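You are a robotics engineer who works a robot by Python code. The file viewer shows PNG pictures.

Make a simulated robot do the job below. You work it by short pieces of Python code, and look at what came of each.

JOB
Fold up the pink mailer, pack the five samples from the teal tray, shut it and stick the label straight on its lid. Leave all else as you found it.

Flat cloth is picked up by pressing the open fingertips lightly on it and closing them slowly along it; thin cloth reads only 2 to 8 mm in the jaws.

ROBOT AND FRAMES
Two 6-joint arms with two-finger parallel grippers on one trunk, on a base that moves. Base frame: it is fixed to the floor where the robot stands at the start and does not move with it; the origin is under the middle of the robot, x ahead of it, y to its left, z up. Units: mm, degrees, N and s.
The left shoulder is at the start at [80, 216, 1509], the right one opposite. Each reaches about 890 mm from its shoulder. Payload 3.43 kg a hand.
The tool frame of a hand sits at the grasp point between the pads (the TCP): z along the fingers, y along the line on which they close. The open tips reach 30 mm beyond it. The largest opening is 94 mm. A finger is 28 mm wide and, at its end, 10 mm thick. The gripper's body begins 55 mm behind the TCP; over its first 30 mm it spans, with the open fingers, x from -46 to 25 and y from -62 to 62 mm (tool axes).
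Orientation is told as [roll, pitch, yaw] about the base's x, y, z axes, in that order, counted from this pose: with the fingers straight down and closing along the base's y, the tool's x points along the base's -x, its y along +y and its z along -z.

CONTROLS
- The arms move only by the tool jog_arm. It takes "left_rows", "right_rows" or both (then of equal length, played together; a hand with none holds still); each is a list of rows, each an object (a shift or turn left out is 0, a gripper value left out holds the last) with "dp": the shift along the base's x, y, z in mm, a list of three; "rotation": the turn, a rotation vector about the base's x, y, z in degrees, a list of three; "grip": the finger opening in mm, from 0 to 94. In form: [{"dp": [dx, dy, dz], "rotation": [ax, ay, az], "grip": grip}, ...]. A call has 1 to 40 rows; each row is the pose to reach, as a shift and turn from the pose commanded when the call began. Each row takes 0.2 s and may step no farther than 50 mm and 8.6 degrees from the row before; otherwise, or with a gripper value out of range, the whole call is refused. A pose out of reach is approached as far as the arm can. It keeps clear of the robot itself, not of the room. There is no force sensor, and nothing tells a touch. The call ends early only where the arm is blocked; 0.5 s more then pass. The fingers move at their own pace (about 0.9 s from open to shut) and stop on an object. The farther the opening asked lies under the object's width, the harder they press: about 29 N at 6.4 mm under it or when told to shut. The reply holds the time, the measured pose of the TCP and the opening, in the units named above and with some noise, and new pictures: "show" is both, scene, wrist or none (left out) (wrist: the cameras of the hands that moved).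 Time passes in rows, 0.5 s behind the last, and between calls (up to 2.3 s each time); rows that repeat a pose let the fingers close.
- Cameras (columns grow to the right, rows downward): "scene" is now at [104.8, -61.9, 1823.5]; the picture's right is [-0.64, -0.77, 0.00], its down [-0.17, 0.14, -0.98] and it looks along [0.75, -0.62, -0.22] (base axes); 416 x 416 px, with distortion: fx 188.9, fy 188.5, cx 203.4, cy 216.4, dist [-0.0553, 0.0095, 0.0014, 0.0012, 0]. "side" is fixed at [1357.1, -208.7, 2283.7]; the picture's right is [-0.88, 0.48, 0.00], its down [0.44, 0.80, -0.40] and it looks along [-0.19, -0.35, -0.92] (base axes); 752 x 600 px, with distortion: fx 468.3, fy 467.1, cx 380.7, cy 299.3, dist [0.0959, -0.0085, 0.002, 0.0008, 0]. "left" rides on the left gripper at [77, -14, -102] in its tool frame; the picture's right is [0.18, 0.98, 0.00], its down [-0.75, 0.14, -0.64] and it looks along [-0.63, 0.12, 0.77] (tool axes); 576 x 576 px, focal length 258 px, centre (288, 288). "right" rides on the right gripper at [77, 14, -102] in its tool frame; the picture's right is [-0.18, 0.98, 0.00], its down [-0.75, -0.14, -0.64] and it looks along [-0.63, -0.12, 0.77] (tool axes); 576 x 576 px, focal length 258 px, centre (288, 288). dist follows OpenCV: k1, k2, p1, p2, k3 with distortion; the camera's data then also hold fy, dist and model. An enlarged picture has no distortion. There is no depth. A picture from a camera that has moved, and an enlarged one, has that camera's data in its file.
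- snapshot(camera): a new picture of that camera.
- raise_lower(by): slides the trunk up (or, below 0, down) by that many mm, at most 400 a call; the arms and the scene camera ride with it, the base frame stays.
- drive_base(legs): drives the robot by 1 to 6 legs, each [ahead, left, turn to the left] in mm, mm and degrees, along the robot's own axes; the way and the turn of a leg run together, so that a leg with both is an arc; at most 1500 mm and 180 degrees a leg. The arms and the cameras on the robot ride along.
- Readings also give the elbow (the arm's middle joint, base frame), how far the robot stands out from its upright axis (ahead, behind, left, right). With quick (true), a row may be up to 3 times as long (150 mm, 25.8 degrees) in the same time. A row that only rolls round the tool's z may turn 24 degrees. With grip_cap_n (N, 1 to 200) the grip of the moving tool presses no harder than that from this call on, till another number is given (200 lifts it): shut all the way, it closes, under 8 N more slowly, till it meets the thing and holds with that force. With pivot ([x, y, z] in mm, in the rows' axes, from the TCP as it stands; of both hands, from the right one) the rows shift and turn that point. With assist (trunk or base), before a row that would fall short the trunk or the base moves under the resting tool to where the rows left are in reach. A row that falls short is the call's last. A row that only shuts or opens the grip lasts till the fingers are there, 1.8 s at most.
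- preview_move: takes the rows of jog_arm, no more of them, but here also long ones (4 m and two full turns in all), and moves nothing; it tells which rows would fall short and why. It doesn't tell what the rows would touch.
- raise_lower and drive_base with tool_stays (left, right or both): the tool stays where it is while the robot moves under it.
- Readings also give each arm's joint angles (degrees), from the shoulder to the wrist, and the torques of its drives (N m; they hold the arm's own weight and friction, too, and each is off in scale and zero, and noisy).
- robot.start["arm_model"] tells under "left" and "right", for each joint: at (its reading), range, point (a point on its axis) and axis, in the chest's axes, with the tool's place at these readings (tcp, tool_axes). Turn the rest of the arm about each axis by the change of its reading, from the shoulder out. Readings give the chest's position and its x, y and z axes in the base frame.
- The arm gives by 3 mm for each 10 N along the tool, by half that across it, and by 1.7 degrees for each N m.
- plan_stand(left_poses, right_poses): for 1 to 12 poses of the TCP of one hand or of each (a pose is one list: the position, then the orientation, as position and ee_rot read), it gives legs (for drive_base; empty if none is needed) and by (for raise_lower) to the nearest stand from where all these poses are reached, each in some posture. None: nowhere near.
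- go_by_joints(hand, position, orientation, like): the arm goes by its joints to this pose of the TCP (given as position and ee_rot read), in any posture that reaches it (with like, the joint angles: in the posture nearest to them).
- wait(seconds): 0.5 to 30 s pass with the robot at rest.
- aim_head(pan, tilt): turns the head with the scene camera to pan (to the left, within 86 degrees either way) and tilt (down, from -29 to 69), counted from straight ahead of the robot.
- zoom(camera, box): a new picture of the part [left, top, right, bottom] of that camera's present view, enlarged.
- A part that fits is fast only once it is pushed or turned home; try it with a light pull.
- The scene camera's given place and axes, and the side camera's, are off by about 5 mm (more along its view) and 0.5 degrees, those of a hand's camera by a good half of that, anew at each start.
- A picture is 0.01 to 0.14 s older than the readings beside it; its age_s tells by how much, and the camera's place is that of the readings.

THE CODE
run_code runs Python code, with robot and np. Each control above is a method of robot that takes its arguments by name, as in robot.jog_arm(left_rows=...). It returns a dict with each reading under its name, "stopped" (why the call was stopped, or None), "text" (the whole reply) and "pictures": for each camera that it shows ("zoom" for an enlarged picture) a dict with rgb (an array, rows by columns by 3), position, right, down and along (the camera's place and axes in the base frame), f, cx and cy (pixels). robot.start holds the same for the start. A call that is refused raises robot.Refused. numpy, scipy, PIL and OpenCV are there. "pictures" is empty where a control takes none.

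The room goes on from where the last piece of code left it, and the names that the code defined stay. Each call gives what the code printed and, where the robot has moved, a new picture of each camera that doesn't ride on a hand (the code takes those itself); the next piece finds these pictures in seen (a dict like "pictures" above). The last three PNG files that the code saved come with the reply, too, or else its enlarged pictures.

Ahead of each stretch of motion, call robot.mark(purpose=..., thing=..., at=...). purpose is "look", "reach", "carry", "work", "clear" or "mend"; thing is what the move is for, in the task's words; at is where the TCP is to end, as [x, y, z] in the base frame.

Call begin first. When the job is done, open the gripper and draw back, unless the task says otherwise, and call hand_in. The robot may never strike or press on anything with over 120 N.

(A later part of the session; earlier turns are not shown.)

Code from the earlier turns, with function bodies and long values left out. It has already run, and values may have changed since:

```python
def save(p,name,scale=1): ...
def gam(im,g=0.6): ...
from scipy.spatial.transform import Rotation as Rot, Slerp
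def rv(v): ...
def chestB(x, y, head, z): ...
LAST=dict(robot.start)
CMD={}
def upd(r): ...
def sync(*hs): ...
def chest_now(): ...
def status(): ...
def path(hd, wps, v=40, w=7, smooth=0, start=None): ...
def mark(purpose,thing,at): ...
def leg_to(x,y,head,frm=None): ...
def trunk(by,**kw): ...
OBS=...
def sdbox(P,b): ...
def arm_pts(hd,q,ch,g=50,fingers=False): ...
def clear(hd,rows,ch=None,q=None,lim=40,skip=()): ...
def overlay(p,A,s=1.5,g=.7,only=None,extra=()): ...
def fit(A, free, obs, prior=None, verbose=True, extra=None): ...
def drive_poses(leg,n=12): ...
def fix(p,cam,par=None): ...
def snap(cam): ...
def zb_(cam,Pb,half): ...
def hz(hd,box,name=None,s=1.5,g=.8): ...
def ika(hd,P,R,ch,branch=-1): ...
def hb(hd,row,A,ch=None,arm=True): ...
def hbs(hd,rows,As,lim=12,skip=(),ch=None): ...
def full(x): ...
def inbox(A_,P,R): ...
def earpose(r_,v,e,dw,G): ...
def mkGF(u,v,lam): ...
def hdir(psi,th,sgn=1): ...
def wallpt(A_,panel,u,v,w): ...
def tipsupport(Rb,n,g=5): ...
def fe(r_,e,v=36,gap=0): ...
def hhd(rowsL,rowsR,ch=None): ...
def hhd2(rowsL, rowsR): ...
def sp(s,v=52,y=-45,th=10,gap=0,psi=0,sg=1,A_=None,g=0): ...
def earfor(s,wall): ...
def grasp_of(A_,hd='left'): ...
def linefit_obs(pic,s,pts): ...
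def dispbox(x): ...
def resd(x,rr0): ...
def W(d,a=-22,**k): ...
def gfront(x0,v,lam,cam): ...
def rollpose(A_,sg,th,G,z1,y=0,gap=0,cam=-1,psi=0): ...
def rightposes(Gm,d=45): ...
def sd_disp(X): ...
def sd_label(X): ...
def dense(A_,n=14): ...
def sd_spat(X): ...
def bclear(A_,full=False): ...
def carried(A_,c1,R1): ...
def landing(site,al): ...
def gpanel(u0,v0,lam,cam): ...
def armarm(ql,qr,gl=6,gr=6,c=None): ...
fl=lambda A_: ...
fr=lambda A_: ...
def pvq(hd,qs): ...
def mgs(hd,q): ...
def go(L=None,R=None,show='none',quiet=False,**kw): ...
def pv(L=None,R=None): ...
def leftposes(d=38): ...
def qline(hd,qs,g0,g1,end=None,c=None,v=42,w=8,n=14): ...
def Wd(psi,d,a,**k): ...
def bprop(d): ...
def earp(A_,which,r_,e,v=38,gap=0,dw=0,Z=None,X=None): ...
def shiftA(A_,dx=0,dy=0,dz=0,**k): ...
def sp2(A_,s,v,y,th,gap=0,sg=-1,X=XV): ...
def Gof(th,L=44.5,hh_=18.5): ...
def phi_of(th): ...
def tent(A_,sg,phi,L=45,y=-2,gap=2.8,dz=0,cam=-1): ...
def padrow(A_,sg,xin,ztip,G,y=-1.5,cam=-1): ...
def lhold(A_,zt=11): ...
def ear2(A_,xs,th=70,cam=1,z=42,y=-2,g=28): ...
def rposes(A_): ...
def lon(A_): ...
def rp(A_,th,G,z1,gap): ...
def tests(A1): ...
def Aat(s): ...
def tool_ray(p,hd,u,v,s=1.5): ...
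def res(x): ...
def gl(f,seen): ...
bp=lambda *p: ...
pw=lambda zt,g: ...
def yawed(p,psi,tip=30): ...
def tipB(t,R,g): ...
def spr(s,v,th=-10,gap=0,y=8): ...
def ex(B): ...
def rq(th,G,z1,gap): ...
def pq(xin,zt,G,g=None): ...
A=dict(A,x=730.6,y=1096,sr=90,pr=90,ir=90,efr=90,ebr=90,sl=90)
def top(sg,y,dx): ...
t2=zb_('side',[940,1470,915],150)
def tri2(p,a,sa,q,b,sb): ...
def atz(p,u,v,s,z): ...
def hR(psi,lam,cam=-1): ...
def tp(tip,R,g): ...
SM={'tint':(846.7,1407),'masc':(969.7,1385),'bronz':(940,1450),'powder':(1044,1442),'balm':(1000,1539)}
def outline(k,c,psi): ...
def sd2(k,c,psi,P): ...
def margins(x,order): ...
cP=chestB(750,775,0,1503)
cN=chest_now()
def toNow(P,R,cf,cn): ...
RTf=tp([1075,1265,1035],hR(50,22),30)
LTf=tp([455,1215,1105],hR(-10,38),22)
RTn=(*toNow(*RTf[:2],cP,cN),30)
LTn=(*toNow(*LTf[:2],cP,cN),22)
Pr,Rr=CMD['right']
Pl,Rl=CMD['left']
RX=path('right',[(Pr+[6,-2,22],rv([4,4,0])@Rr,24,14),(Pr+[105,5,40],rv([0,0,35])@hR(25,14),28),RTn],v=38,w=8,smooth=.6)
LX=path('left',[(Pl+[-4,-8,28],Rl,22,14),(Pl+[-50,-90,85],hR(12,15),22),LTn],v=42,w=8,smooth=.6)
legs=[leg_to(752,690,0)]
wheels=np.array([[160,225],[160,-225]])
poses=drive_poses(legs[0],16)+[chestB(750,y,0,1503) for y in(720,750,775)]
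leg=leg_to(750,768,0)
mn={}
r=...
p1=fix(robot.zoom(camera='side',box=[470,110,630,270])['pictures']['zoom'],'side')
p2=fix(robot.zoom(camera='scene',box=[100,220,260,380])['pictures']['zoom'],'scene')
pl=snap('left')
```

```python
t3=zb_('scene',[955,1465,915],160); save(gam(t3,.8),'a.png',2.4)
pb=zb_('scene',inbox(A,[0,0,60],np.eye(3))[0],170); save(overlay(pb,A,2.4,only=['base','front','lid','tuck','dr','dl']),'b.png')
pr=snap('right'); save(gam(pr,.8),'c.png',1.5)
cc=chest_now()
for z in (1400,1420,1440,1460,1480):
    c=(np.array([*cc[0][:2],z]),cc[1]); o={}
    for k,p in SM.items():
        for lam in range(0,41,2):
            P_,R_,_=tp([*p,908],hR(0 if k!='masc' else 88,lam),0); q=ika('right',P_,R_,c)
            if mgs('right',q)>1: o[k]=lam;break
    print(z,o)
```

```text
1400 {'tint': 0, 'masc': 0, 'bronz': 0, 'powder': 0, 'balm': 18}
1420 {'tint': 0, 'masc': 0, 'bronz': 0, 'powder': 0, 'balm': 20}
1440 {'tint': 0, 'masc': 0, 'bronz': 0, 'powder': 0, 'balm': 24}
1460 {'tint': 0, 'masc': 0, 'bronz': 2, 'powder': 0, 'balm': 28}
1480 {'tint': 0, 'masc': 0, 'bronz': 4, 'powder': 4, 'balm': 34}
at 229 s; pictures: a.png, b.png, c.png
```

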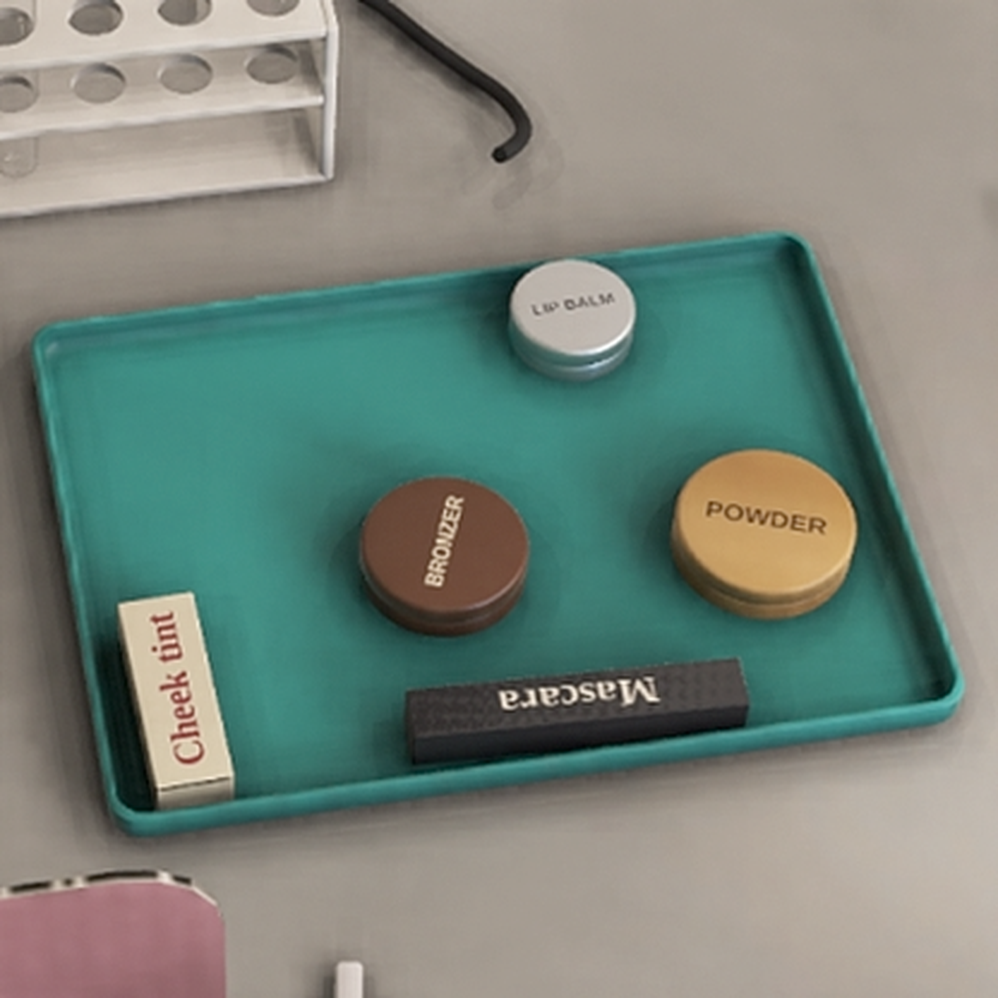

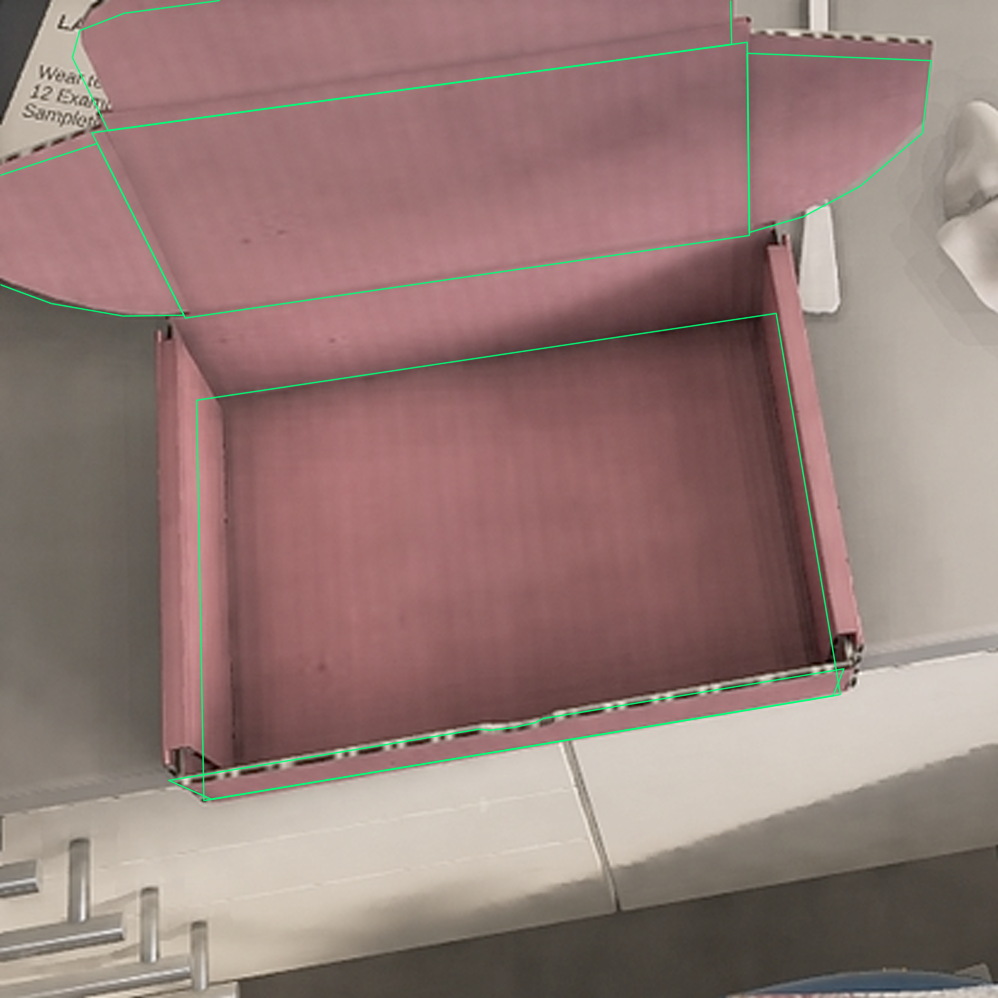

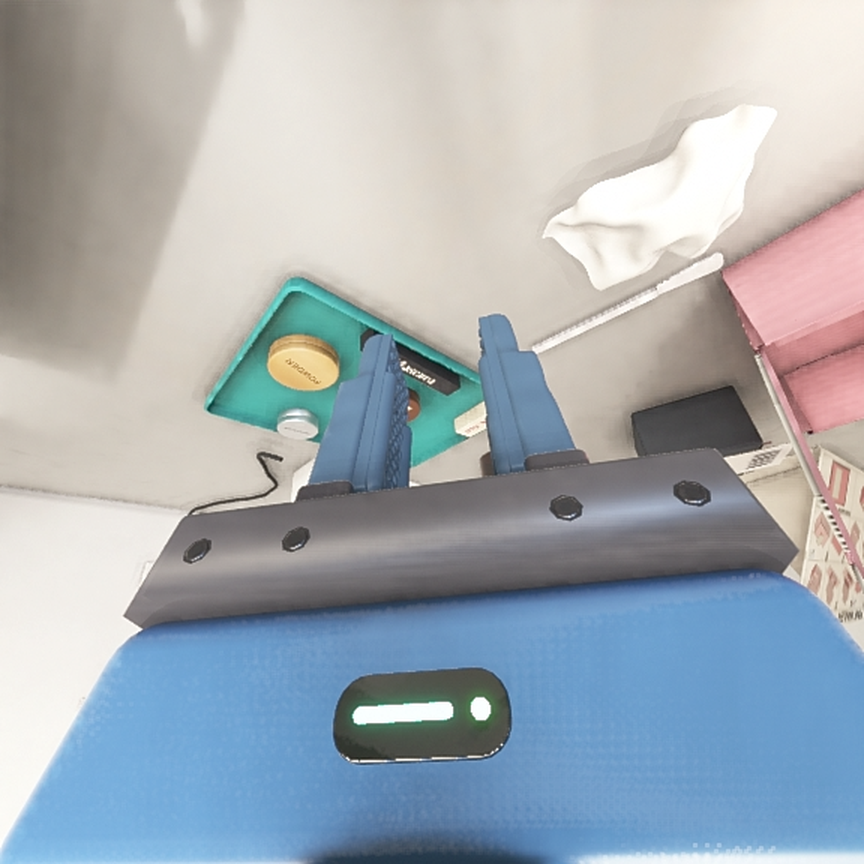

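```python
for n,a,b in [('tint BL',(118,602),(453,381)),('tint BR',(193,592),(478,331)),('tint FR',(231,777),(705,389)),('tint FL',(154,789),(682,444)),
              ('masc BL',(407,690),(695,245)),('masc FL',(413,738),(754,260)),('masc BR',(740,657),(823,30)),('masc FR',(749,705),(878,44)),('bronz',(444,543),(546,149))]:
    print(n,tri2(t3,a,2.4,t2,b,1.3))
print('powder',tri2(t3,(766,519),2.4,pr,(301,367),1.5),'balm',tri2(t3,(573,306),2.4,pr,(297,428),1.5))
print('tray FR',tri2(t3,(957,700),2.4,pr,(294,287),1.5),'BR',tri2(t3,(797,238),2.4,pr,(209,408),1.5))
print('rim inner front',[atz(t3,*uv,2.4,914) for uv in((300,793),(600,747),(900,703))],'left',[atz(t3,*uv,2.4,914) for uv in((85,620),(112,770))])
print('rim outer front',[atz(t3,*uv,2.4,914) for uv in((300,803),(600,757))])
obs=[(pb,2.4,178,781,'front',110,70.6),(pb,2.4,851,664,'front',-110,70.6),(pb,2.4,207,800,'base',-111,-73),(pb,2.4,750,20,'lid',102.5,140),(pb,2.4,932,41,'dr',-111.5,61.3),(pb,2.4,775,228,'back',110,70.6),(pb,2.4,170,320,'back',-110,70.6),
     (pb,2.4,160,332,'sl',73,73),(pb,2.4,166,765,'sl',-73,73),(pb,2.4,861,645,'sr',73,73),(pb,2.4,787,238,'sr',-73,73),(pr,1.5,724,273,'base',113,73)]
A5=fit(A,['x','y','rz','f','b','lid'],obs)
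```

```text
tint BL (array([ 833.5, 1441.6,  919.6]), 0.3)
tint BR (array([ 857.5, 1442.5,  918.7]), 0.2)
tint FR (array([ 859. , 1372.8,  919.4]), 1.4)
tint FL (array([ 835.3, 1371.8,  919.2]), 0.6)
masc BL (array([ 917.6, 1396.2,  918.3]), 0.7)
masc FL (array([ 916. , 1377.6,  919.9]), 0.9)
masc BR (array([1022.3, 1392.3,  918.3]), 0.0)
masc FR (array([1020.7, 1374.3,  919.4]), 1.1)
bronz (array([ 939.6, 1450.4,  918.1]), 1.1)
powder (array([1045.9, 1448.8,  912.7]), 2.8) balm (array([1002.3, 1543.8,  915.7]), 2.7)
tray FR (array([1088.6, 1373.3,  911.4]), 4.7) BR (array([1085.2, 1563.9,  912. ]), 0.3)
rim inner front [array([ 879.2, 1366.5,  914. ]), array([ 973. , 1368.9,  914. ]), array([1068.6, 1370.6,  914. ])] left [array([ 822.7, 1440.1,  914. ]), array([ 823.8, 1383.4,  914. ])]
rim outer front [array([ 878.6, 1362.9,  914. ]), array([ 972.3, 1365.3,  914. ])]
{'x': 733.2, 'y': 1096.0, 'rz': 0.3, 'f': 84.9, 'b': 85.6, 'lid': -1.4} res [0.3 0.4 3.6 0.2 0.2 0.3 0.1 1.  0.6 1.3 1.8 2.4]
at 229 s; pictures: none, as the robot has not moved
```

```python
A=dict(A5)
SM={'tint':(846.4,1407.2),'masc':(969.2,1385.1),'bronz':(939.8,1450.3),'powder':(1044.5,1444),'balm':(1001,1541)}
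WD={'tint':23.6,'masc':18.2,'bronz':56,'powder':59.5,'balm':43.5}
PK={'masc':(88,9,906.5),'tint':(1.6,9,906.5),'powder':(55,11,906.5),'bronz':(5,11,906.5),'balm':(0,25,909)}      # psi, lean, tip z
PLC={'masc':(74,2,0,9),'tint':(-70,27,0,9),'powder':(27,-19,88,11),'bronz':(4,39,8,11),'balm':(-33,-26,80,22)}     # x,y,psi,lean
def along(p,d,g=None): return (p[0]-p[1][:,2]*d,p[1],p[2] if g is None else g)
def upz(p,d,g=None): return (p[0]+[0,0,d],p[1],p[2] if g is None else g)
def ppick(k,g,dx=0,dy=0,dz=0): return tp([SM[k][0]+dx,SM[k][1]+dy,PK[k][2]+dz],hR(*PK[k][:2]),g)
def pplace(k,g,dz=0):
    x,y,psi,lam=PLC[k]; t=inbox(A,[x,y,0],np.eye(3))[0]; return tp([t[0],t[1],PK[k][2]+1+dz],hR(psi+A['rz'],lam),g)
def via(k,g,back=False):
    p0,p1=PK[k][0],PLC[k][2]; m=lambda s:p0+(p1-p0)*s; x,y=inbox(A,[*PLC[k][:2],0],np.eye(3))[0][:2]
    def Rr_(psi,lam,az):  # closing axis by psi, lean lam toward az
        return rv(np.cross([0,0,-1.],rv([0,0,az])@[0,1,0])*lam)@hR(psi,0)
    return [tp([max(955,min(SM[k][0],990)),1275,985],Rr_(m(.35),14,m(.35)*.5),g),tp([950,1165,1000],Rr_(m(.65),21,20),g),tp([872,1102,1003],Rr_(m(.9),22,35),g),tp([x+12,min(y,1115)-2,985],Rr_(p1,max(17,PLC[k][3]),45*.6+p1*.4),g)]
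cK=(np.array([*cc[0][:2],1448.]),cc[1])
for k in PK:
    p0=ppick(k,0); wps=[upz(p0,45)+(25,)]+via(k,0)+[pplace(k,0,30)+(28,),pplace(k,0)+(16,)]
    rows=path('right',wps,v=44,w=8,smooth=.6,start=p0); rows=[(a,b,WD[k]+6) for a,b,_ in rows]
    print(k); q0=ika('right',p0[0],p0[1],cK); Q=clear('right',rows,cK,q0,lim=25,skip=('tray','bench')); hbs('right',rows,A,lim=14,ch=cK,skip=[('base','fing')])
```

```text
masc
right n 18 ikerr 0.0 jump 15 min [ -36.  -21.    0.   67.   -6. -106.  -89.] max [  6.  31.   0. 140.   9. -98.  37.] end [-36. -12.   0. 118.  -6. -99.  37.]
  clearances {}
   right to blank {('sr', 'fing'): (5.0, 14), ('pr', 'fing'): (0.2, 14), ('ir', 'fing'): (0.2, 14), ('efr', 'fing'): (5.5, 17), ('ebr', 'fing'): (7.6, 15)}
tint
right n 19 ikerr 0.0 jump 11 min [ -50.  -20.    0.   66.   -8. -105.    3.] max [  1.  31.   0. 140.   7. -89.  51.] end [-50.   7.   0.  98.  -7. -99.  51.]
  clearances {}
   right to blank {('tuck', 'arm'): (11.6, 0), ('dr', 'cam'): (11.2, 4), ('dr', 'body'): (-2.5, 6), ('ebl', 'fing'): (6.5, 18), ('pl', 'fing'): (1.8, 18), ('il', 'fing'): (1.8, 18), ('sl', 'fing'): (8.8, 18)}
powder
right n 17 ikerr 0.0 jump 15 min [ -34.  -21.    0.   51.    6. -107.  -72.] max [ 13.  40.   0. 140.  10. -86. -48.] end [-34. -10.   0. 116.   9. -99. -49.]
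  clearances {}
   right to blank {('dr', 'fing'): (13.9, 9), ('sr', 'fing'): (12.9, 11), ('pr', 'fing'): (10.4, 11), ('ir', 'fing'): (10.4, 11), ('front', 'fing'): (6.0, 16)}
bronz
right n 18 ikerr 0.0 jump 13 min [ -41.  -21.    0.   59.   -7. -105.   -3.] max [  1.  35.   0. 140.   7. -83.  35.] end [-41.  -2.   0. 108.  -6. -97.  35.]
  clearances {}
   right to blank {('dr', 'body'): (2.0, 6), ('dr', 'fing'): (9.0, 7), ('pr', 'fing'): (11.9, 12), ('ir', 'fing'): (11.9, 12), ('lid', 'body'): (12.5, 17)}
balm
right n 21 ikerr 0.0 jump 14 min [ -42.  -21.    0.   38.    1. -105.  -52.] max [  6.  45.   0. 140.  13. -58.  -2.] end [-40. -11.   0. 115.  13. -87. -36.]
  clearances {}
   right to blank {('front', 'fing'): (2.5, 20), ('front', 'body'): (11.9, 20), ('efr', 'cam'): (13.1, 20), ('sr', 'cam'): (10.8, 20), ('pr', 'cam'): (8.6, 20), ('ir', 'cam'): (8.6, 20)}
at 229 s; pictures: none, as the robot has not moved
```

```python
PLC={'masc':(70,2,0,9),'tint':(-67,29,0,9),'powder':(24,-18,85,11),'bronz':(2,40,8,12),'balm':(-35,-22,76,21)}
def Rlean(psi,lam,az): return rv(np.cross([0,0,-1.],rv([0,0,az])@[0,1,0])*lam)@hR(psi,0)
def via(k,g):
    p0,p1=PK[k][0],PLC[k][2]; m=lambda s:p0+(p1-p0)*s; x,y=inbox(A,[*PLC[k][:2],0],np.eye(3))[0][:2]
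    return [tp([982,1295,980],Rlean(m(.3),13,m(.3)*.5),g),tp([978,1185,998],Rlean(m(.6),18,15),g),tp([885,1108,1002],Rlean(m(.9),19,35),g),tp([x+(14 if p1>45 else 1),y-(12 if p1<45 else 0),985],Rlean(p1,max(16,PLC[k][3]),p1*.85+4),g)]
for k in PK:
    p0=ppick(k,0); wps=[upz(p0,45)+(25,)]+via(k,0)+[along(pplace(k,0),30)+(28,),pplace(k,0)+(16,)]
    rows=path('right',wps,v=44,w=8,smooth=.5,start=p0); rows=[(a,b,WD[k]+6) for a,b,_ in rows]
    print(k); q0=ika('right',p0[0],p0[1],cK); Q=clear('right',rows,cK,q0,lim=25,skip=('tray','bench')); hbs('right',rows,A,lim=12,ch=cK,skip=[('base','fing')])
mark('reach','mascara',ppick('masc',0)[0]); trunk(-55)
pre=ppick('masc',30,dy=2,dz=42)
RM=path('right',[upz(pre,22),pre],v=40,w=8,smooth=.5); clear('right',RM,lim=15)
if pv(R=RM):
    r=go(R=RM); pr=snap('right')
    def samp_pts(k):
        c=np.array(SM[k]); O=outline(k,c,{'masc':88,'tint':1.6}.get(k,0)); return np.c_[O,np.full(len(O),918.5)]
    save(overlay(pr,None,1.5,extra=[samp_pts(k) for k in SM]),'a.png')
```

```text
masc
right n 18 ikerr 0.0 jump 16 min [ -39.  -19.    0.   67.   -9. -106.  -89.] max [  7.  31.   0. 139.   9. -98.  39.] end [-36. -11.   0. 118.  -6. -99.  38.]
  clearances {}
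   right to blank {('sr', 'fing'): (10.7, 13), ('pr', 'fing'): (4.5, 17), ('ir', 'fing'): (4.5, 17), ('efr', 'fing'): (9.3, 17)}
tint
right n 20 ikerr 0.0 jump 11 min [ -52.  -18.    0.   66.  -12. -108.   -1.] max [  5.  32.   0. 139.   7. -89.  51.] end [-49.   7.   0.  98.  -7. -99.  51.]
  clearances {}
   right to blank {('tuck', 'arm'): (11.6, 0), ('pl', 'fing'): (4.8, 19), ('il', 'fing'): (4.8, 19), ('ebl', 'fing'): (9.3, 19), ('sl', 'fing'): (11.8, 19)}
powder
right n 18 ikerr 0.0 jump 14 min [ -35.  -18.    0.   50.    6. -107.  -73.] max [ 13.  40.   0. 139.  10. -86. -45.] end [-35. -10.   0. 116.   8. -99. -45.]
  clearances {}
   right to blank {('front', 'fing'): (6.0, 17)}
bronz
right n 18 ikerr 0.0 jump 13 min [ -43.  -18.    0.   59.   -9. -106.   -7.] max [  5.  36.   0. 139.   7. -83.  35.] end [-42.  -2.   0. 108.  -7. -96.  35.]
  clearances {}
   right to blank {}
balm
right n 21 ikerr 0.0 jump 15 min [ -41.  -19.    0.   38.    1. -105.  -51.] max [  6.  46.   0. 139.  11. -58.  -2.] end [-41. -10.   0. 115.  11. -87. -31.]
  clearances {}
   right to blank {('front', 'fing'): (5.1, 20)}
right n 6 ikerr 0.0 jump 8 min [   6.   13.    0.   69.    9. -109.  -89.] max [  22.   32.    0.  101.   20. -100.  -71.] end [   6.   32.    0.   69.    9. -100.  -89.]
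  clearances {}
  preview: every row is in reach
t 232.0 chest [ 771.4  754.2 1448.6] head 3.14
left P [ 449.4 1158.9 1071.8] err [ 0.4 -0.1 -0.5] rerr [0.  0.1 0.1] z [0.05, 0.61, -0.79] x [-0.09, -0.79, -0.61] gap 22.1 q [25.0, -13.0, 0.0, 137.0, 20.0, -91.0, -28.0] tq [0.32, 4.08, -0.18, 6.93, 0.21, 0.67, 0.09]
right P [ 974.5 1386.9  977.7] err [ 0.6 -0.  -0.4] rerr [-0.3  0.2  0.3] z [-0.16, -0.0, -0.99] x [0.99, -0.03, -0.16] gap 30.1 q [6.0, 32.0, 0.0, 69.0, 9.0, -100.0, -89.0] tq [0.7, 20.12, 0.58, 10.14, 0.3, -0.06, 0.04]
at 232 s; pictures: scene, side, a.png
```

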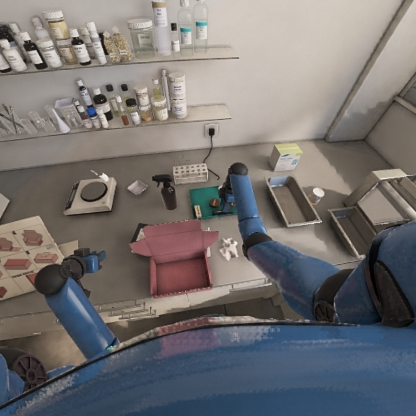

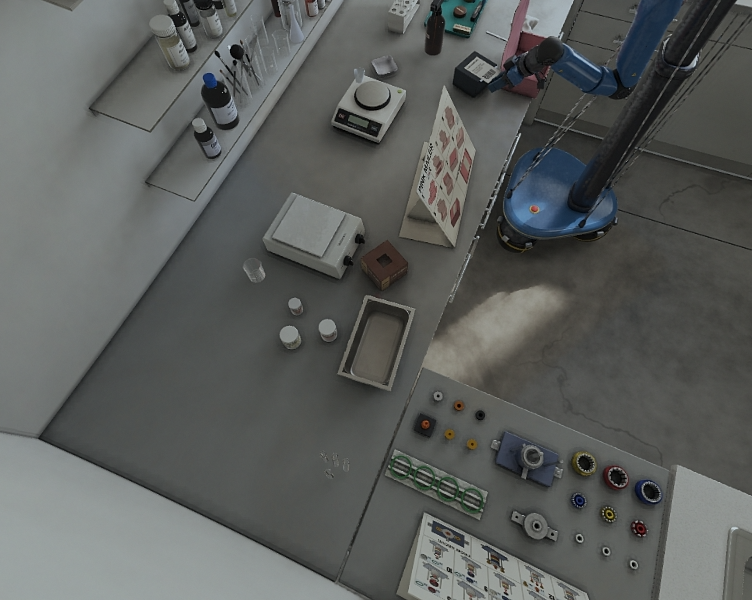

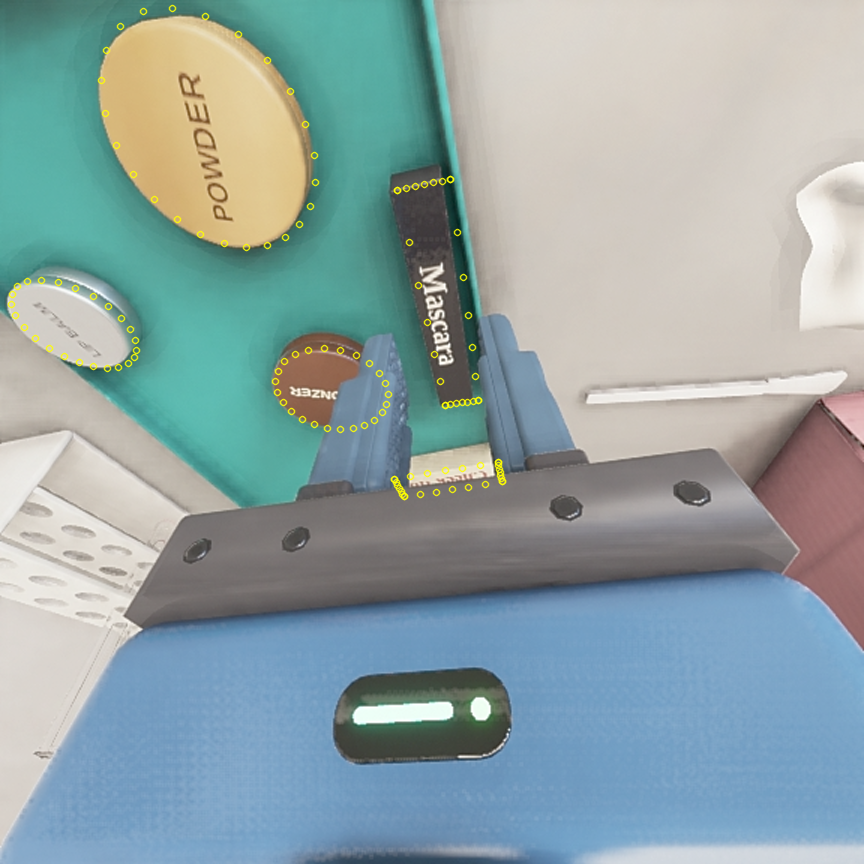

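```python
pz=hz('right',[250,90,350,230]); save(gam(pz,.9),'a.png',1.5)
print([atz(pr,*uv,1.5,918.5) for uv in((391,190),(444,180),(441,407),(472,401))])
print([atz(pr,*uv,1.5,913) for uv in((441,150),(451,148),(470,300),(478,300))])
print('powder',[atz(pr,*uv,1.5,917) for uv in((100,85),(305,175),(150,20),(255,245))])
```

```text
[array([1022. , 1394.4,  918.5]), array([1020.9, 1376.5,  918.5]), array([ 916.5, 1398.3,  918.5]), array([ 917. , 1381.3,  918.5])]
[array([1027.9, 1375.8,  913. ]), array([1027.7, 1372.6,  913. ]), array([ 972.4, 1374.1,  913. ]), array([ 971.7, 1370.7,  913. ])]
powder [array([1064.8, 1467. ,  917. ]), array([1031.9, 1420.8,  917. ]), array([1072.7, 1444. ,  917. ]), array([1015.2, 1449. ,  917. ])]
at 232 s; pictures: a.png
```

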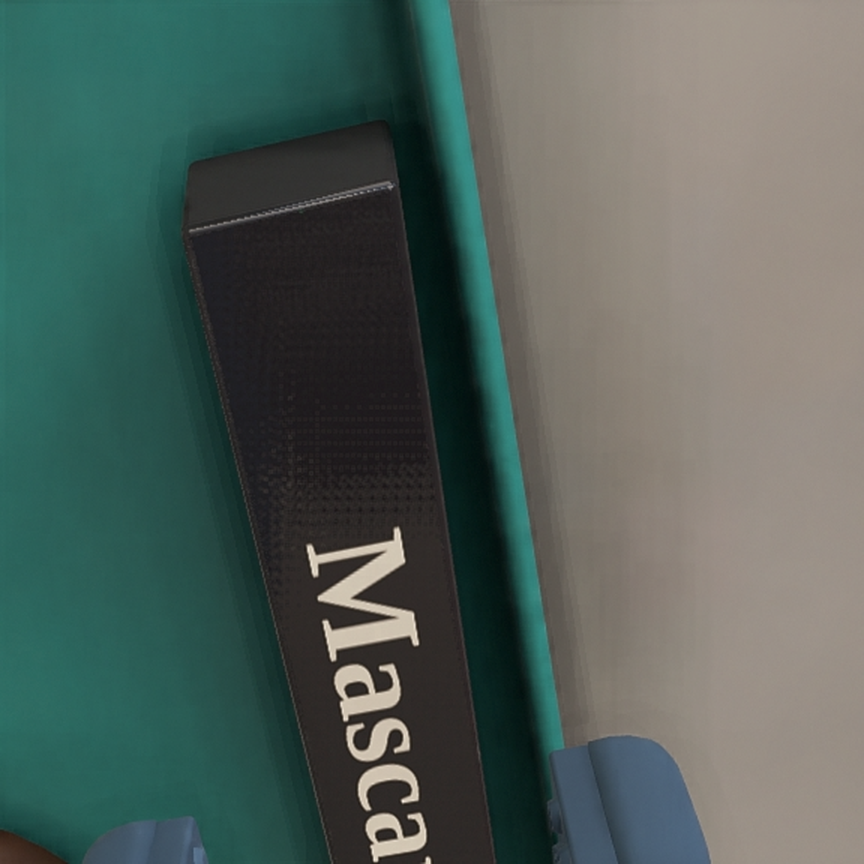

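```python
SM['masc']=(970.5,1387.8)
rows=[ppick('masc',26,dy=1.4,dz=26),ppick('masc',26,dy=1.4,dz=14),ppick('masc',26,dy=1.4,dz=9.5),ppick('masc',26,dy=5.5,dz=8.5),ppick('masc',26,dy=9.5,dz=7),ppick('masc',26,dy=10,dz=1),ppick('masc',0,dy=10,dz=1)]
rows+=[rows[-1]]
r=go(R=rows,grip_cap_n=15); pr=snap('right'); save(gam(pr,.8),'a.png',1.5)
```

```text
t 234.5 chest [ 769.7  750.2 1448.9] head 3.14
left P [ 448.2 1157.6 1074.4] err [-0.8 -1.4  2.1] rerr [ 0.2 -0.1 -0.2] z [0.06, 0.61, -0.79] x [-0.09, -0.78, -0.62] gap 22.1 q [25.0, -13.0, 0.0, 137.0, 20.0, -91.0, -28.0] tq [0.25, 3.48, 0.06, 7.37, 0.23, 0.59, 0.11]
right P [ 975.5 1396.1  943.7] err [ 0.3 -1.5  6.6] rerr [-0.2  0.1  0.1] z [-0.16, 0.0, -0.99] x [0.99, -0.03, -0.16] gap 17.5 q [6.0, 34.0, 0.0, 58.0, 9.0, -93.0, -90.0] tq [0.36, 15.22, 0.61, 5.51, -0.18, 1.64, -0.01]
at 235 s; pictures: scene, side, a.png
```

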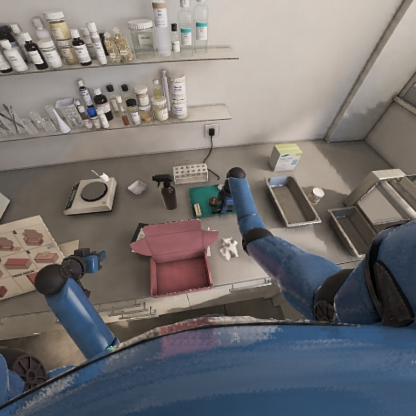

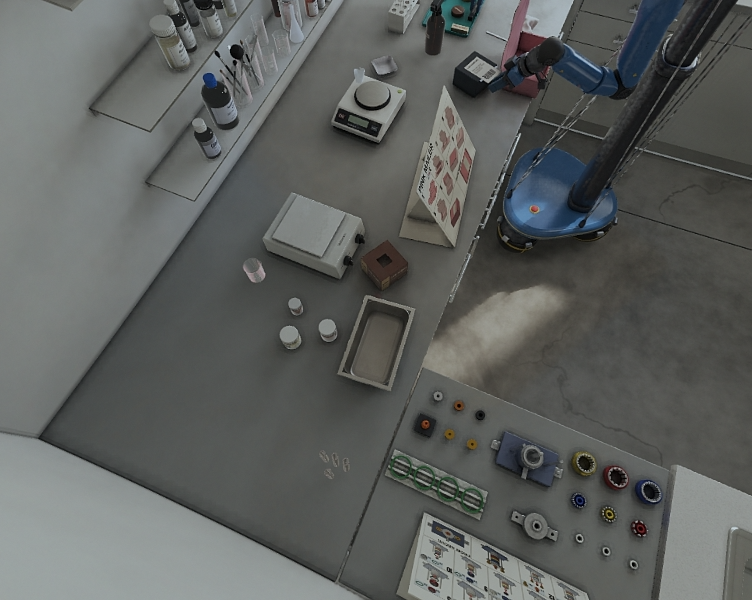

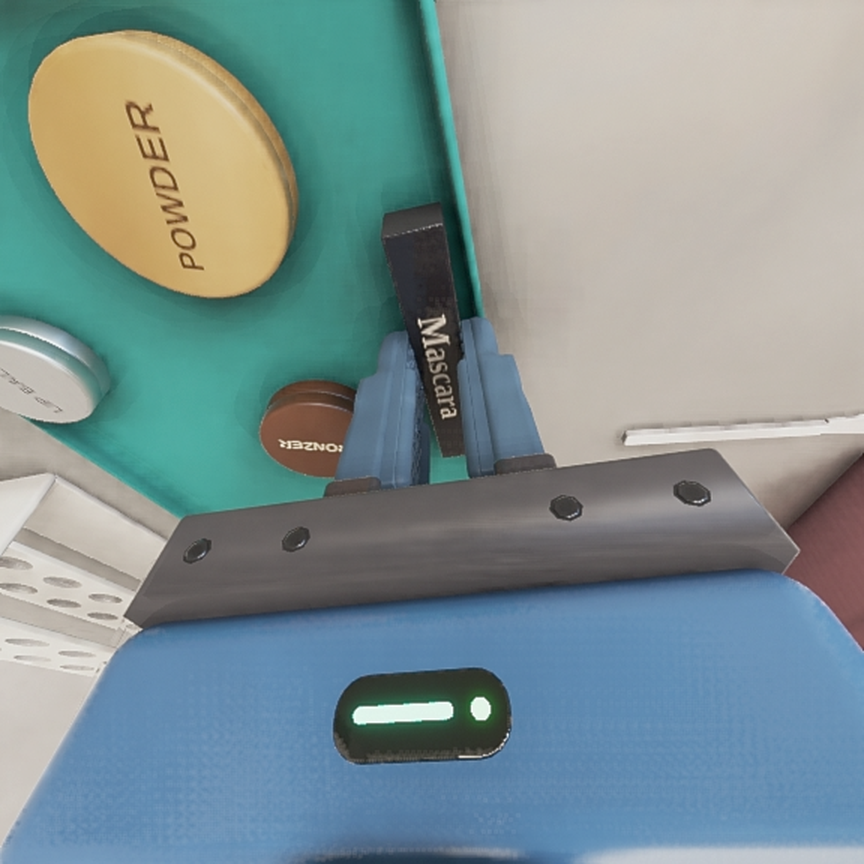

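```python
print([atz(pr,*uv,1.5,913) for uv in((428,30),(436,30),(470,290),(481,290))])
PK['masc']=(88,9,913.0); SM['masc']=(970.5,1396.5)
def carry_rows(k,first=None):
    p0=(*CMD['right'],0); wps=[upz(ppick(k,0),45)+(22,)]+via(k,0)+[along(pplace(k,0),30)+(28,),pplace(k,0)+(14,)]
    return path('right',wps,v=42,w=8,smooth=.5,start=p0)
RC=carry_rows('masc'); clear('right',RC,lim=20,skip=('tray','bench')); ok=pv(R=RC)
mark('carry','mascara',RC[-1][0])
if ok:
    r=go(R=RC[:3]); pr=snap('right'); save(overlay(pr,None,1.5,extra=[samp_pts(k) for k in SM if k!='masc']),'a.png')
```

```text
[array([1056.5, 1385.3,  913. ]), array([1056.1, 1383.6,  913. ]), array([ 995.5, 1384.9,  913. ]), array([ 994.7, 1381.4,  913. ])]
right n 19 ikerr 0.0 jump 15 min [ -38.  -18.    0.   60.   -8. -106.  -90.] max [  7.  34.   0. 139.   9. -95.  38.] end [ -36.  -11.    0.  118.   -6. -100.   37.]
  clearances {}
  preview: every row is in reach
t 235.7 chest [ 770.5  754.6 1448.8] head 3.14
left P [ 448.6 1159.5 1072.7] err [-0.4  0.5  0.4] rerr [0.  0.2 0.1] z [0.05, 0.61, -0.79] x [-0.09, -0.79, -0.61] gap 22.1 q [25.0, -13.0, 0.0, 137.0, 20.0, -91.0, -28.0] tq [0.23, 2.68, 0.24, 6.82, 0.21, 0.71, 0.12]
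right P [ 976.7 1375.5  991.1] err [-0.3 -1.3  0.1] rerr [-0.  -0.2  0.3] z [-0.15, 0.04, -0.99] x [0.98, -0.11, -0.16] gap 17.0 q [6.0, 28.0, 0.0, 77.0, 9.0, -103.0, -84.0] tq [0.47, 20.04, 0.65, 9.4, 0.23, 0.15, -0.01]
at 236 s; pictures: scene, side, a.png
```

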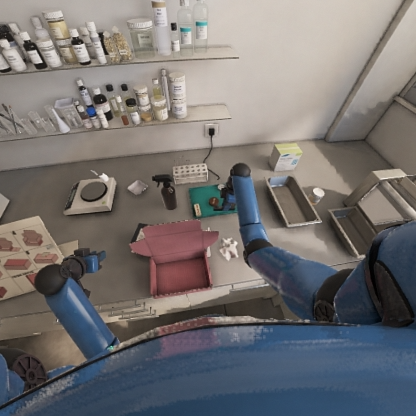

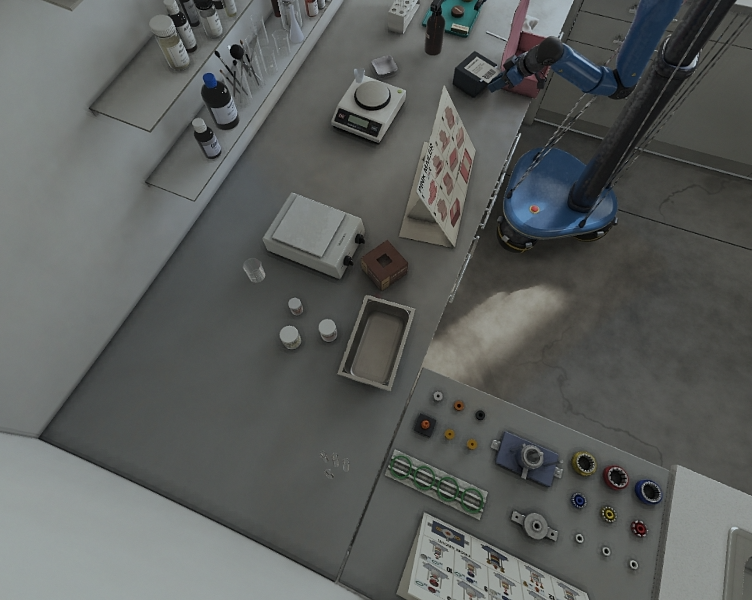

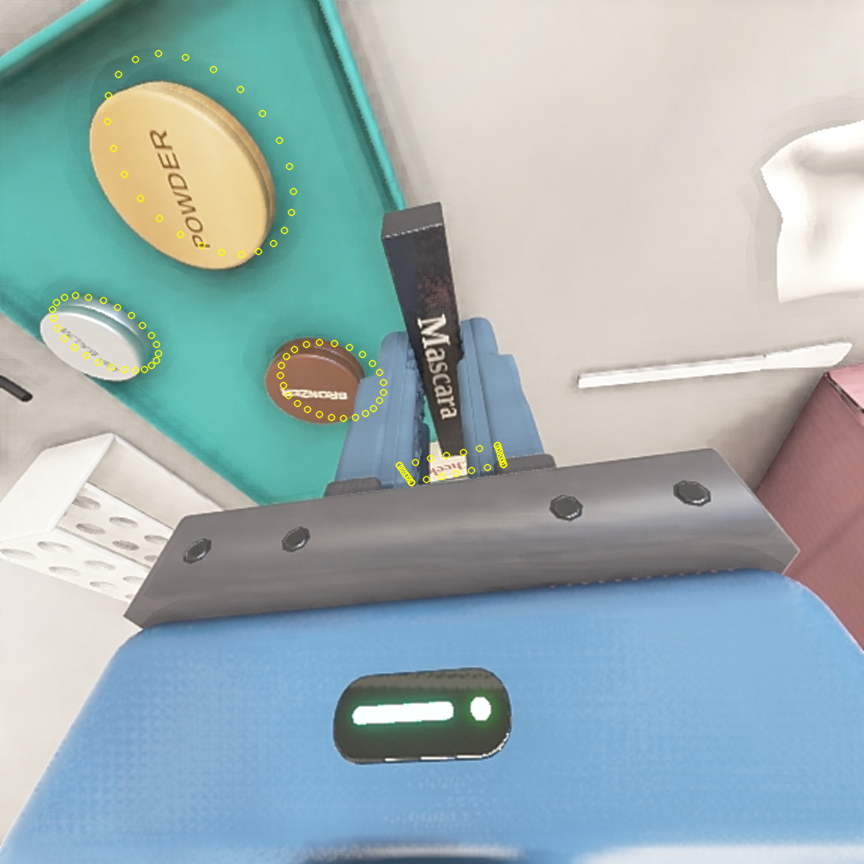

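```python
def carry_rest(k,up=0,first=0):
    V=[upz(p,up) for p in via(k,0)[first:]]
    return path('right',V+[along(pplace(k,0),30)+(28,),pplace(k,0)+(12,)],v=42,w=8,smooth=.5)
RC=carry_rest('masc',9); clear('right',RC,lim=20,skip=('tray','bench')); hbs('right',[(a,b,17) for a,b,_ in RC],A,lim=12,skip=[('base','fing')])
if pv(R=RC):
    r=go(R=RC); pr=snap('right'); save(overlay(pr,A,1.5,only=['base','front','back']),'a.png')
```

```text
right n 17 ikerr 0.0 jump 14 min [ -40.  -18.    0.   88.   -9. -108.  -77.] max [   7.   22.    0.  141.    9. -100.   39.] end [ -36.  -11.    0.  119.   -6. -100.   38.]
  clearances {}
   right to blank {('pr', 'fing'): (8.1, 16), ('ir', 'fing'): (8.1, 16)}
  preview: every row is in reach
t 239.5 chest [ 771.4  753.6 1448.7] head 3.15
left P [ 449.  1158.  1072.9] err [-0.  -1.   0.6] rerr [0.1 0.1 0.1] z [0.05, 0.61, -0.79] x [-0.09, -0.78, -0.61] gap 22.1 q [25.0, -13.0, 0.0, 137.0, 20.0, -91.0, -28.0] tq [0.05, 2.76, 0.17, 6.59, 0.18, 0.75, 0.02]
right P [ 803.7 1092.   943.5] err [ 0.5 -1.7 -0.1] rerr [0.1 0.2 0.2] z [-0.0, 0.16, -0.99] x [0.01, -0.99, -0.16] gap 17.0 q [-36.0, -12.0, 0.0, 119.0, -6.0, -100.0, 38.0] tq [0.87, 4.82, 0.71, 9.6, -0.15, 0.15, 0.0]
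at 240 s; pictures: scene, side, a.png
```

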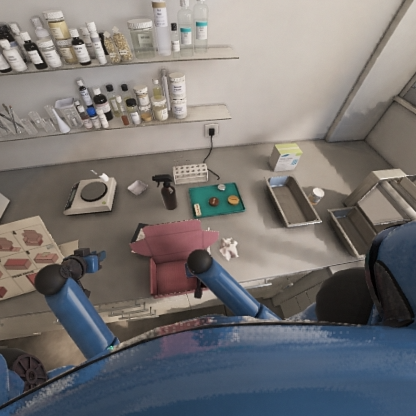

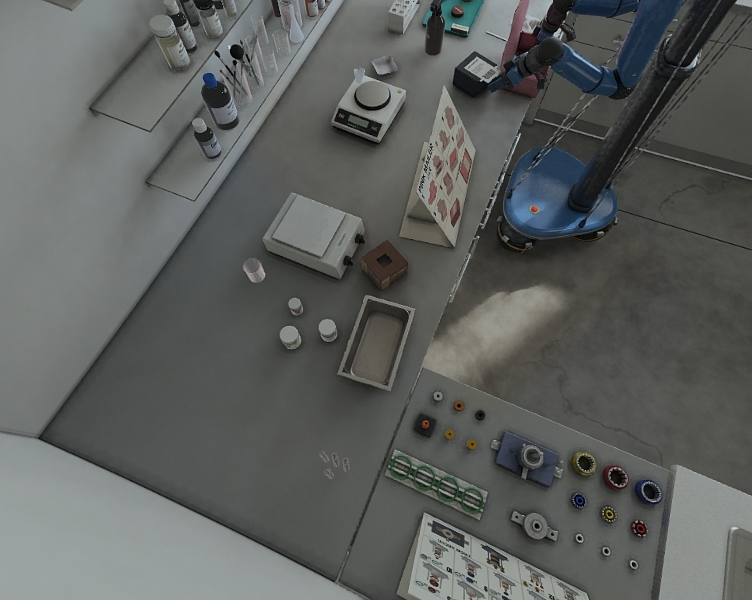

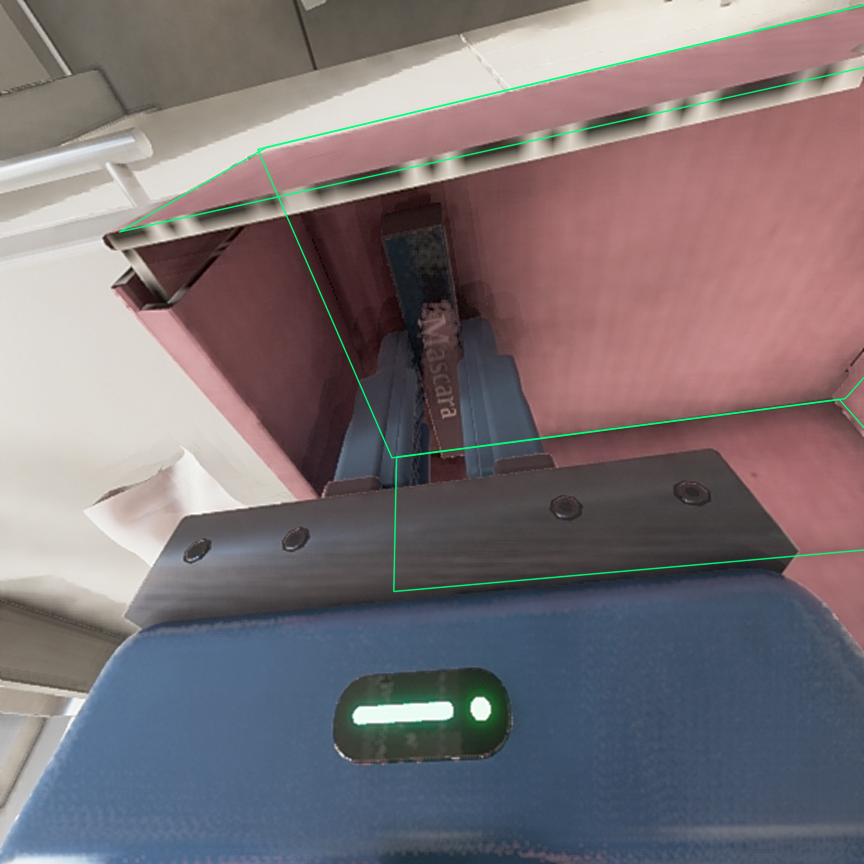

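```python
t4=zb_('scene',[955,1475,915],160); save(overlay(t4,None,2.4,.8,extra=[samp_pts(k) for k in SM if k!='masc']),'a.png')
t5=zb_('side',[880,1440,915],90); save(gam(t5,.55),'b.png',1.3)
```

```text
at 240 s; pictures: a.png, b.png
```

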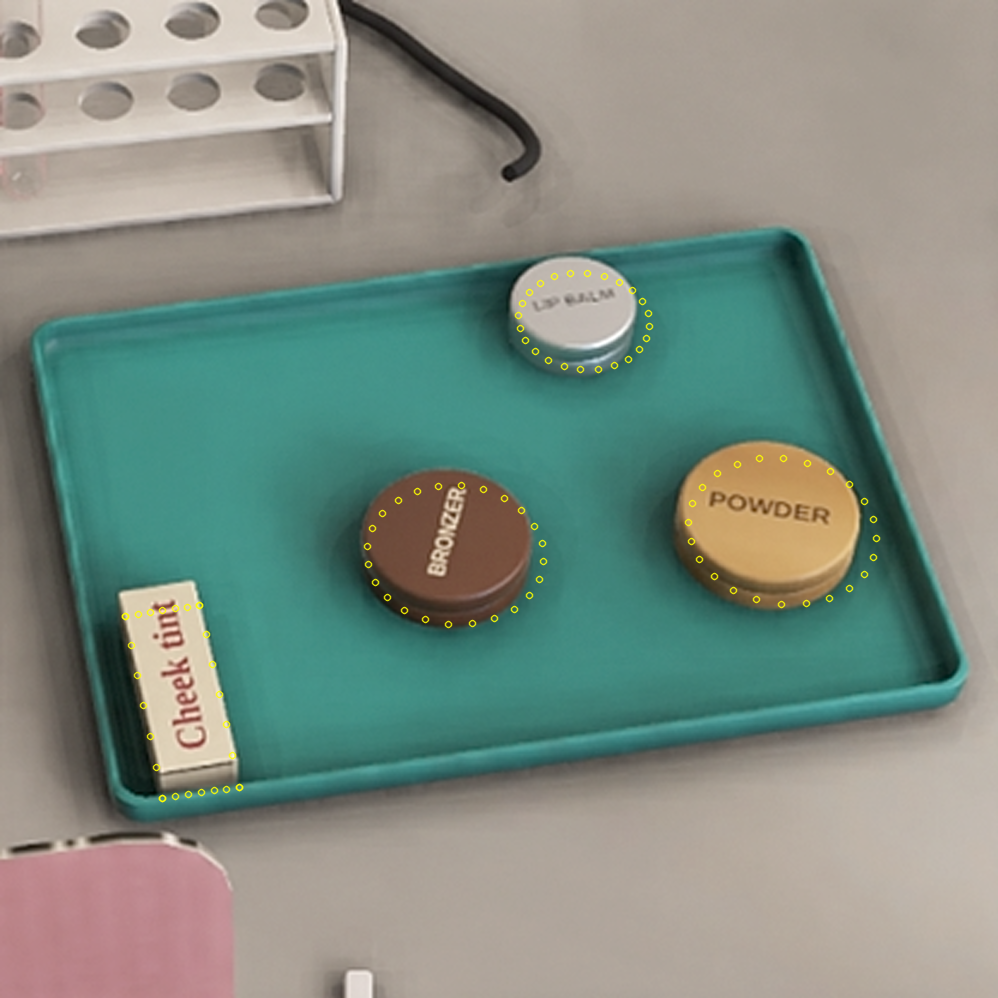

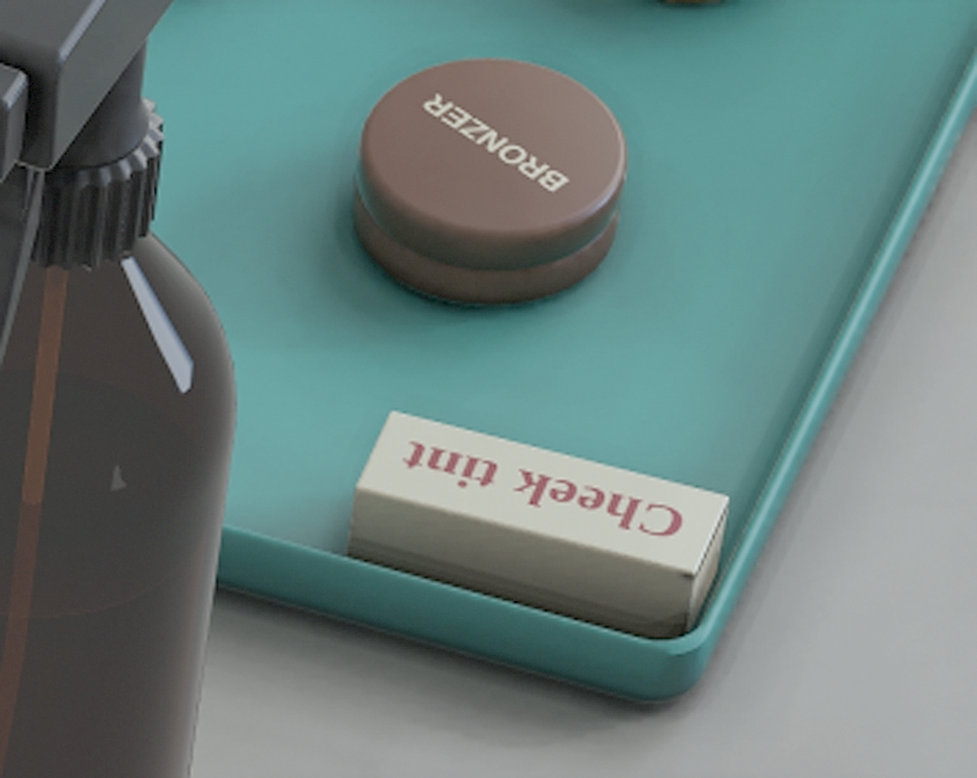

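```python
T4=[atz(t4,*uv,2.4,919) for uv in((119,591),(194,580),(237,759),(159,771))]; print(T4)
SM['tint']=tuple(np.mean(T4,0)[:2]+[0,1]); SM['bronz']=tuple(atz(t4,447,533,2.4,918)[:2]+[0,1]); SM['powder']=tuple(atz(t4,769,511,2.4,917)[:2]+[0,1]); SM['balm']=tuple(atz(t4,573,302,2.4,917.5)[:2]+[0,1]); print(SM)
print('rim',[atz(t4,*uv,2.4,913) for uv in((88,620),(110,740))])
def back_rows(kprev,k,gopen,gnext,dz=42,dx=0,dy=0):
    p=pplace(kprev,gopen); V=via(kprev,gopen); Vn=via(k,gnext)
    mix=lambda a,b,s:(a[0]*(1-s)+b[0]*s,Slerp([0,1],Rot.from_matrix([a[1],b[1]]))(s).as_matrix(),a[2]*(1-s)+b[2]*s)
    pre=ppick(k,gnext,dx=dx,dy=dy,dz=dz)
    wps=[along(p,30)+(20,),V[3],mix(V[2],Vn[2],.15),mix(V[1],Vn[1],.55),mix(V[0],Vn[0],.9),pre]
    return [(*CMD['right'],gopen)]*2+path('right',wps,v=44,w=8,smooth=.5,start=(*CMD['right'],gopen))
RBk=back_rows('masc','tint',24,32,dx=2); clear('right',RBk,lim=20,skip=('bench',)); hbs('right',RBk,A,lim=20,skip=[('base','fing')])
hbs('right',[ppick('tint',32,dx=5)],A,lim=30)
if pv(R=RBk):
    mark('clear','mascara',RBk[5][0]); r=go(R=RBk[:6],quiet=True)
    mark('reach','cheek tint',ppick('tint',0)[0]); r=go(R=RBk[6:]); pr=snap('right'); save(overlay(pr,None,1.5,extra=[samp_pts(k) for k in SM if k!='masc']),'a.png')
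    pz=zb_('right',[835,SM['tint'][1],915],30); save(gam(pz,1),'b.png',1.5)
```

```text
[array([ 833. , 1451.1,  919. ]), array([ 856.8, 1451.8,  919. ]), array([ 859.9, 1382.4,  919. ]), array([ 836.1, 1381.6,  919. ])]
{'tint': (np.float64(846.4499999999999), np.float64(1417.725)), 'masc': (970.5, 1396.5), 'bronz': (np.float64(939.0), np.float64(1460.1)), 'powder': (np.float64(1042.8), np.float64(1454.2)), 'balm': (np.float64(999.5), np.float64(1551.5))}
rim [array([ 822.4, 1445.8,  913. ]), array([ 823.3, 1399.3,  913. ])]
right n 16 ikerr 0.0 jump 14 min [ -39.  -19.    0.   65.   -8. -106.  -14.] max [  5.  34.   0. 139.   6. -90.  39.] end [-11.  34.   0.  65.  -2. -90.  12.]
  clearances {}
   right to blank {('efr', 'fing'): (11.5, 0), ('ebr', 'fing'): (13.0, 0), ('sr', 'fing'): (10.4, 4), ('pr', 'fing'): (4.6, 0), ('ir', 'fing'): (4.6, 0), ('tuck', 'arm'): (19.0, 15)}
   right to blank {('lid', 'arm'): (28.6, 0), ('tuck', 'arm'): (18.5, 0), ('dr', 'arm'): (21.2, 0)}
  preview: every row is in reach
t 244.7 chest [ 770.3  754.5 1448.4] head 3.14
left P [ 448.9 1158.6 1072.6] err [-0.1 -0.4  0.3] rerr [0. 0. 0.] z [0.06, 0.61, -0.79] x [-0.09, -0.79, -0.61] gap 22.1 q [25.0, -13.0, 0.0, 137.0, 20.0, -91.0, -28.0] tq [0.54, 3.52, -0.12, 7.0, 0.26, 0.66, 0.09]
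right P [ 847.9 1408.8  977.1] err [-0.7 -4.2 -1. ] rerr [0.3 0.  0.3] z [-0.01, 0.16, -0.99] x [0.03, -0.99, -0.16] gap 31.8 q [-11.0, 33.0, 0.0, 67.0, -2.0, -90.0, 12.0] tq [0.55, 21.36, 0.64, 9.96, 0.03, 0.29, 0.07]
at 245 s; pictures: scene, side, a.png, b.png
```

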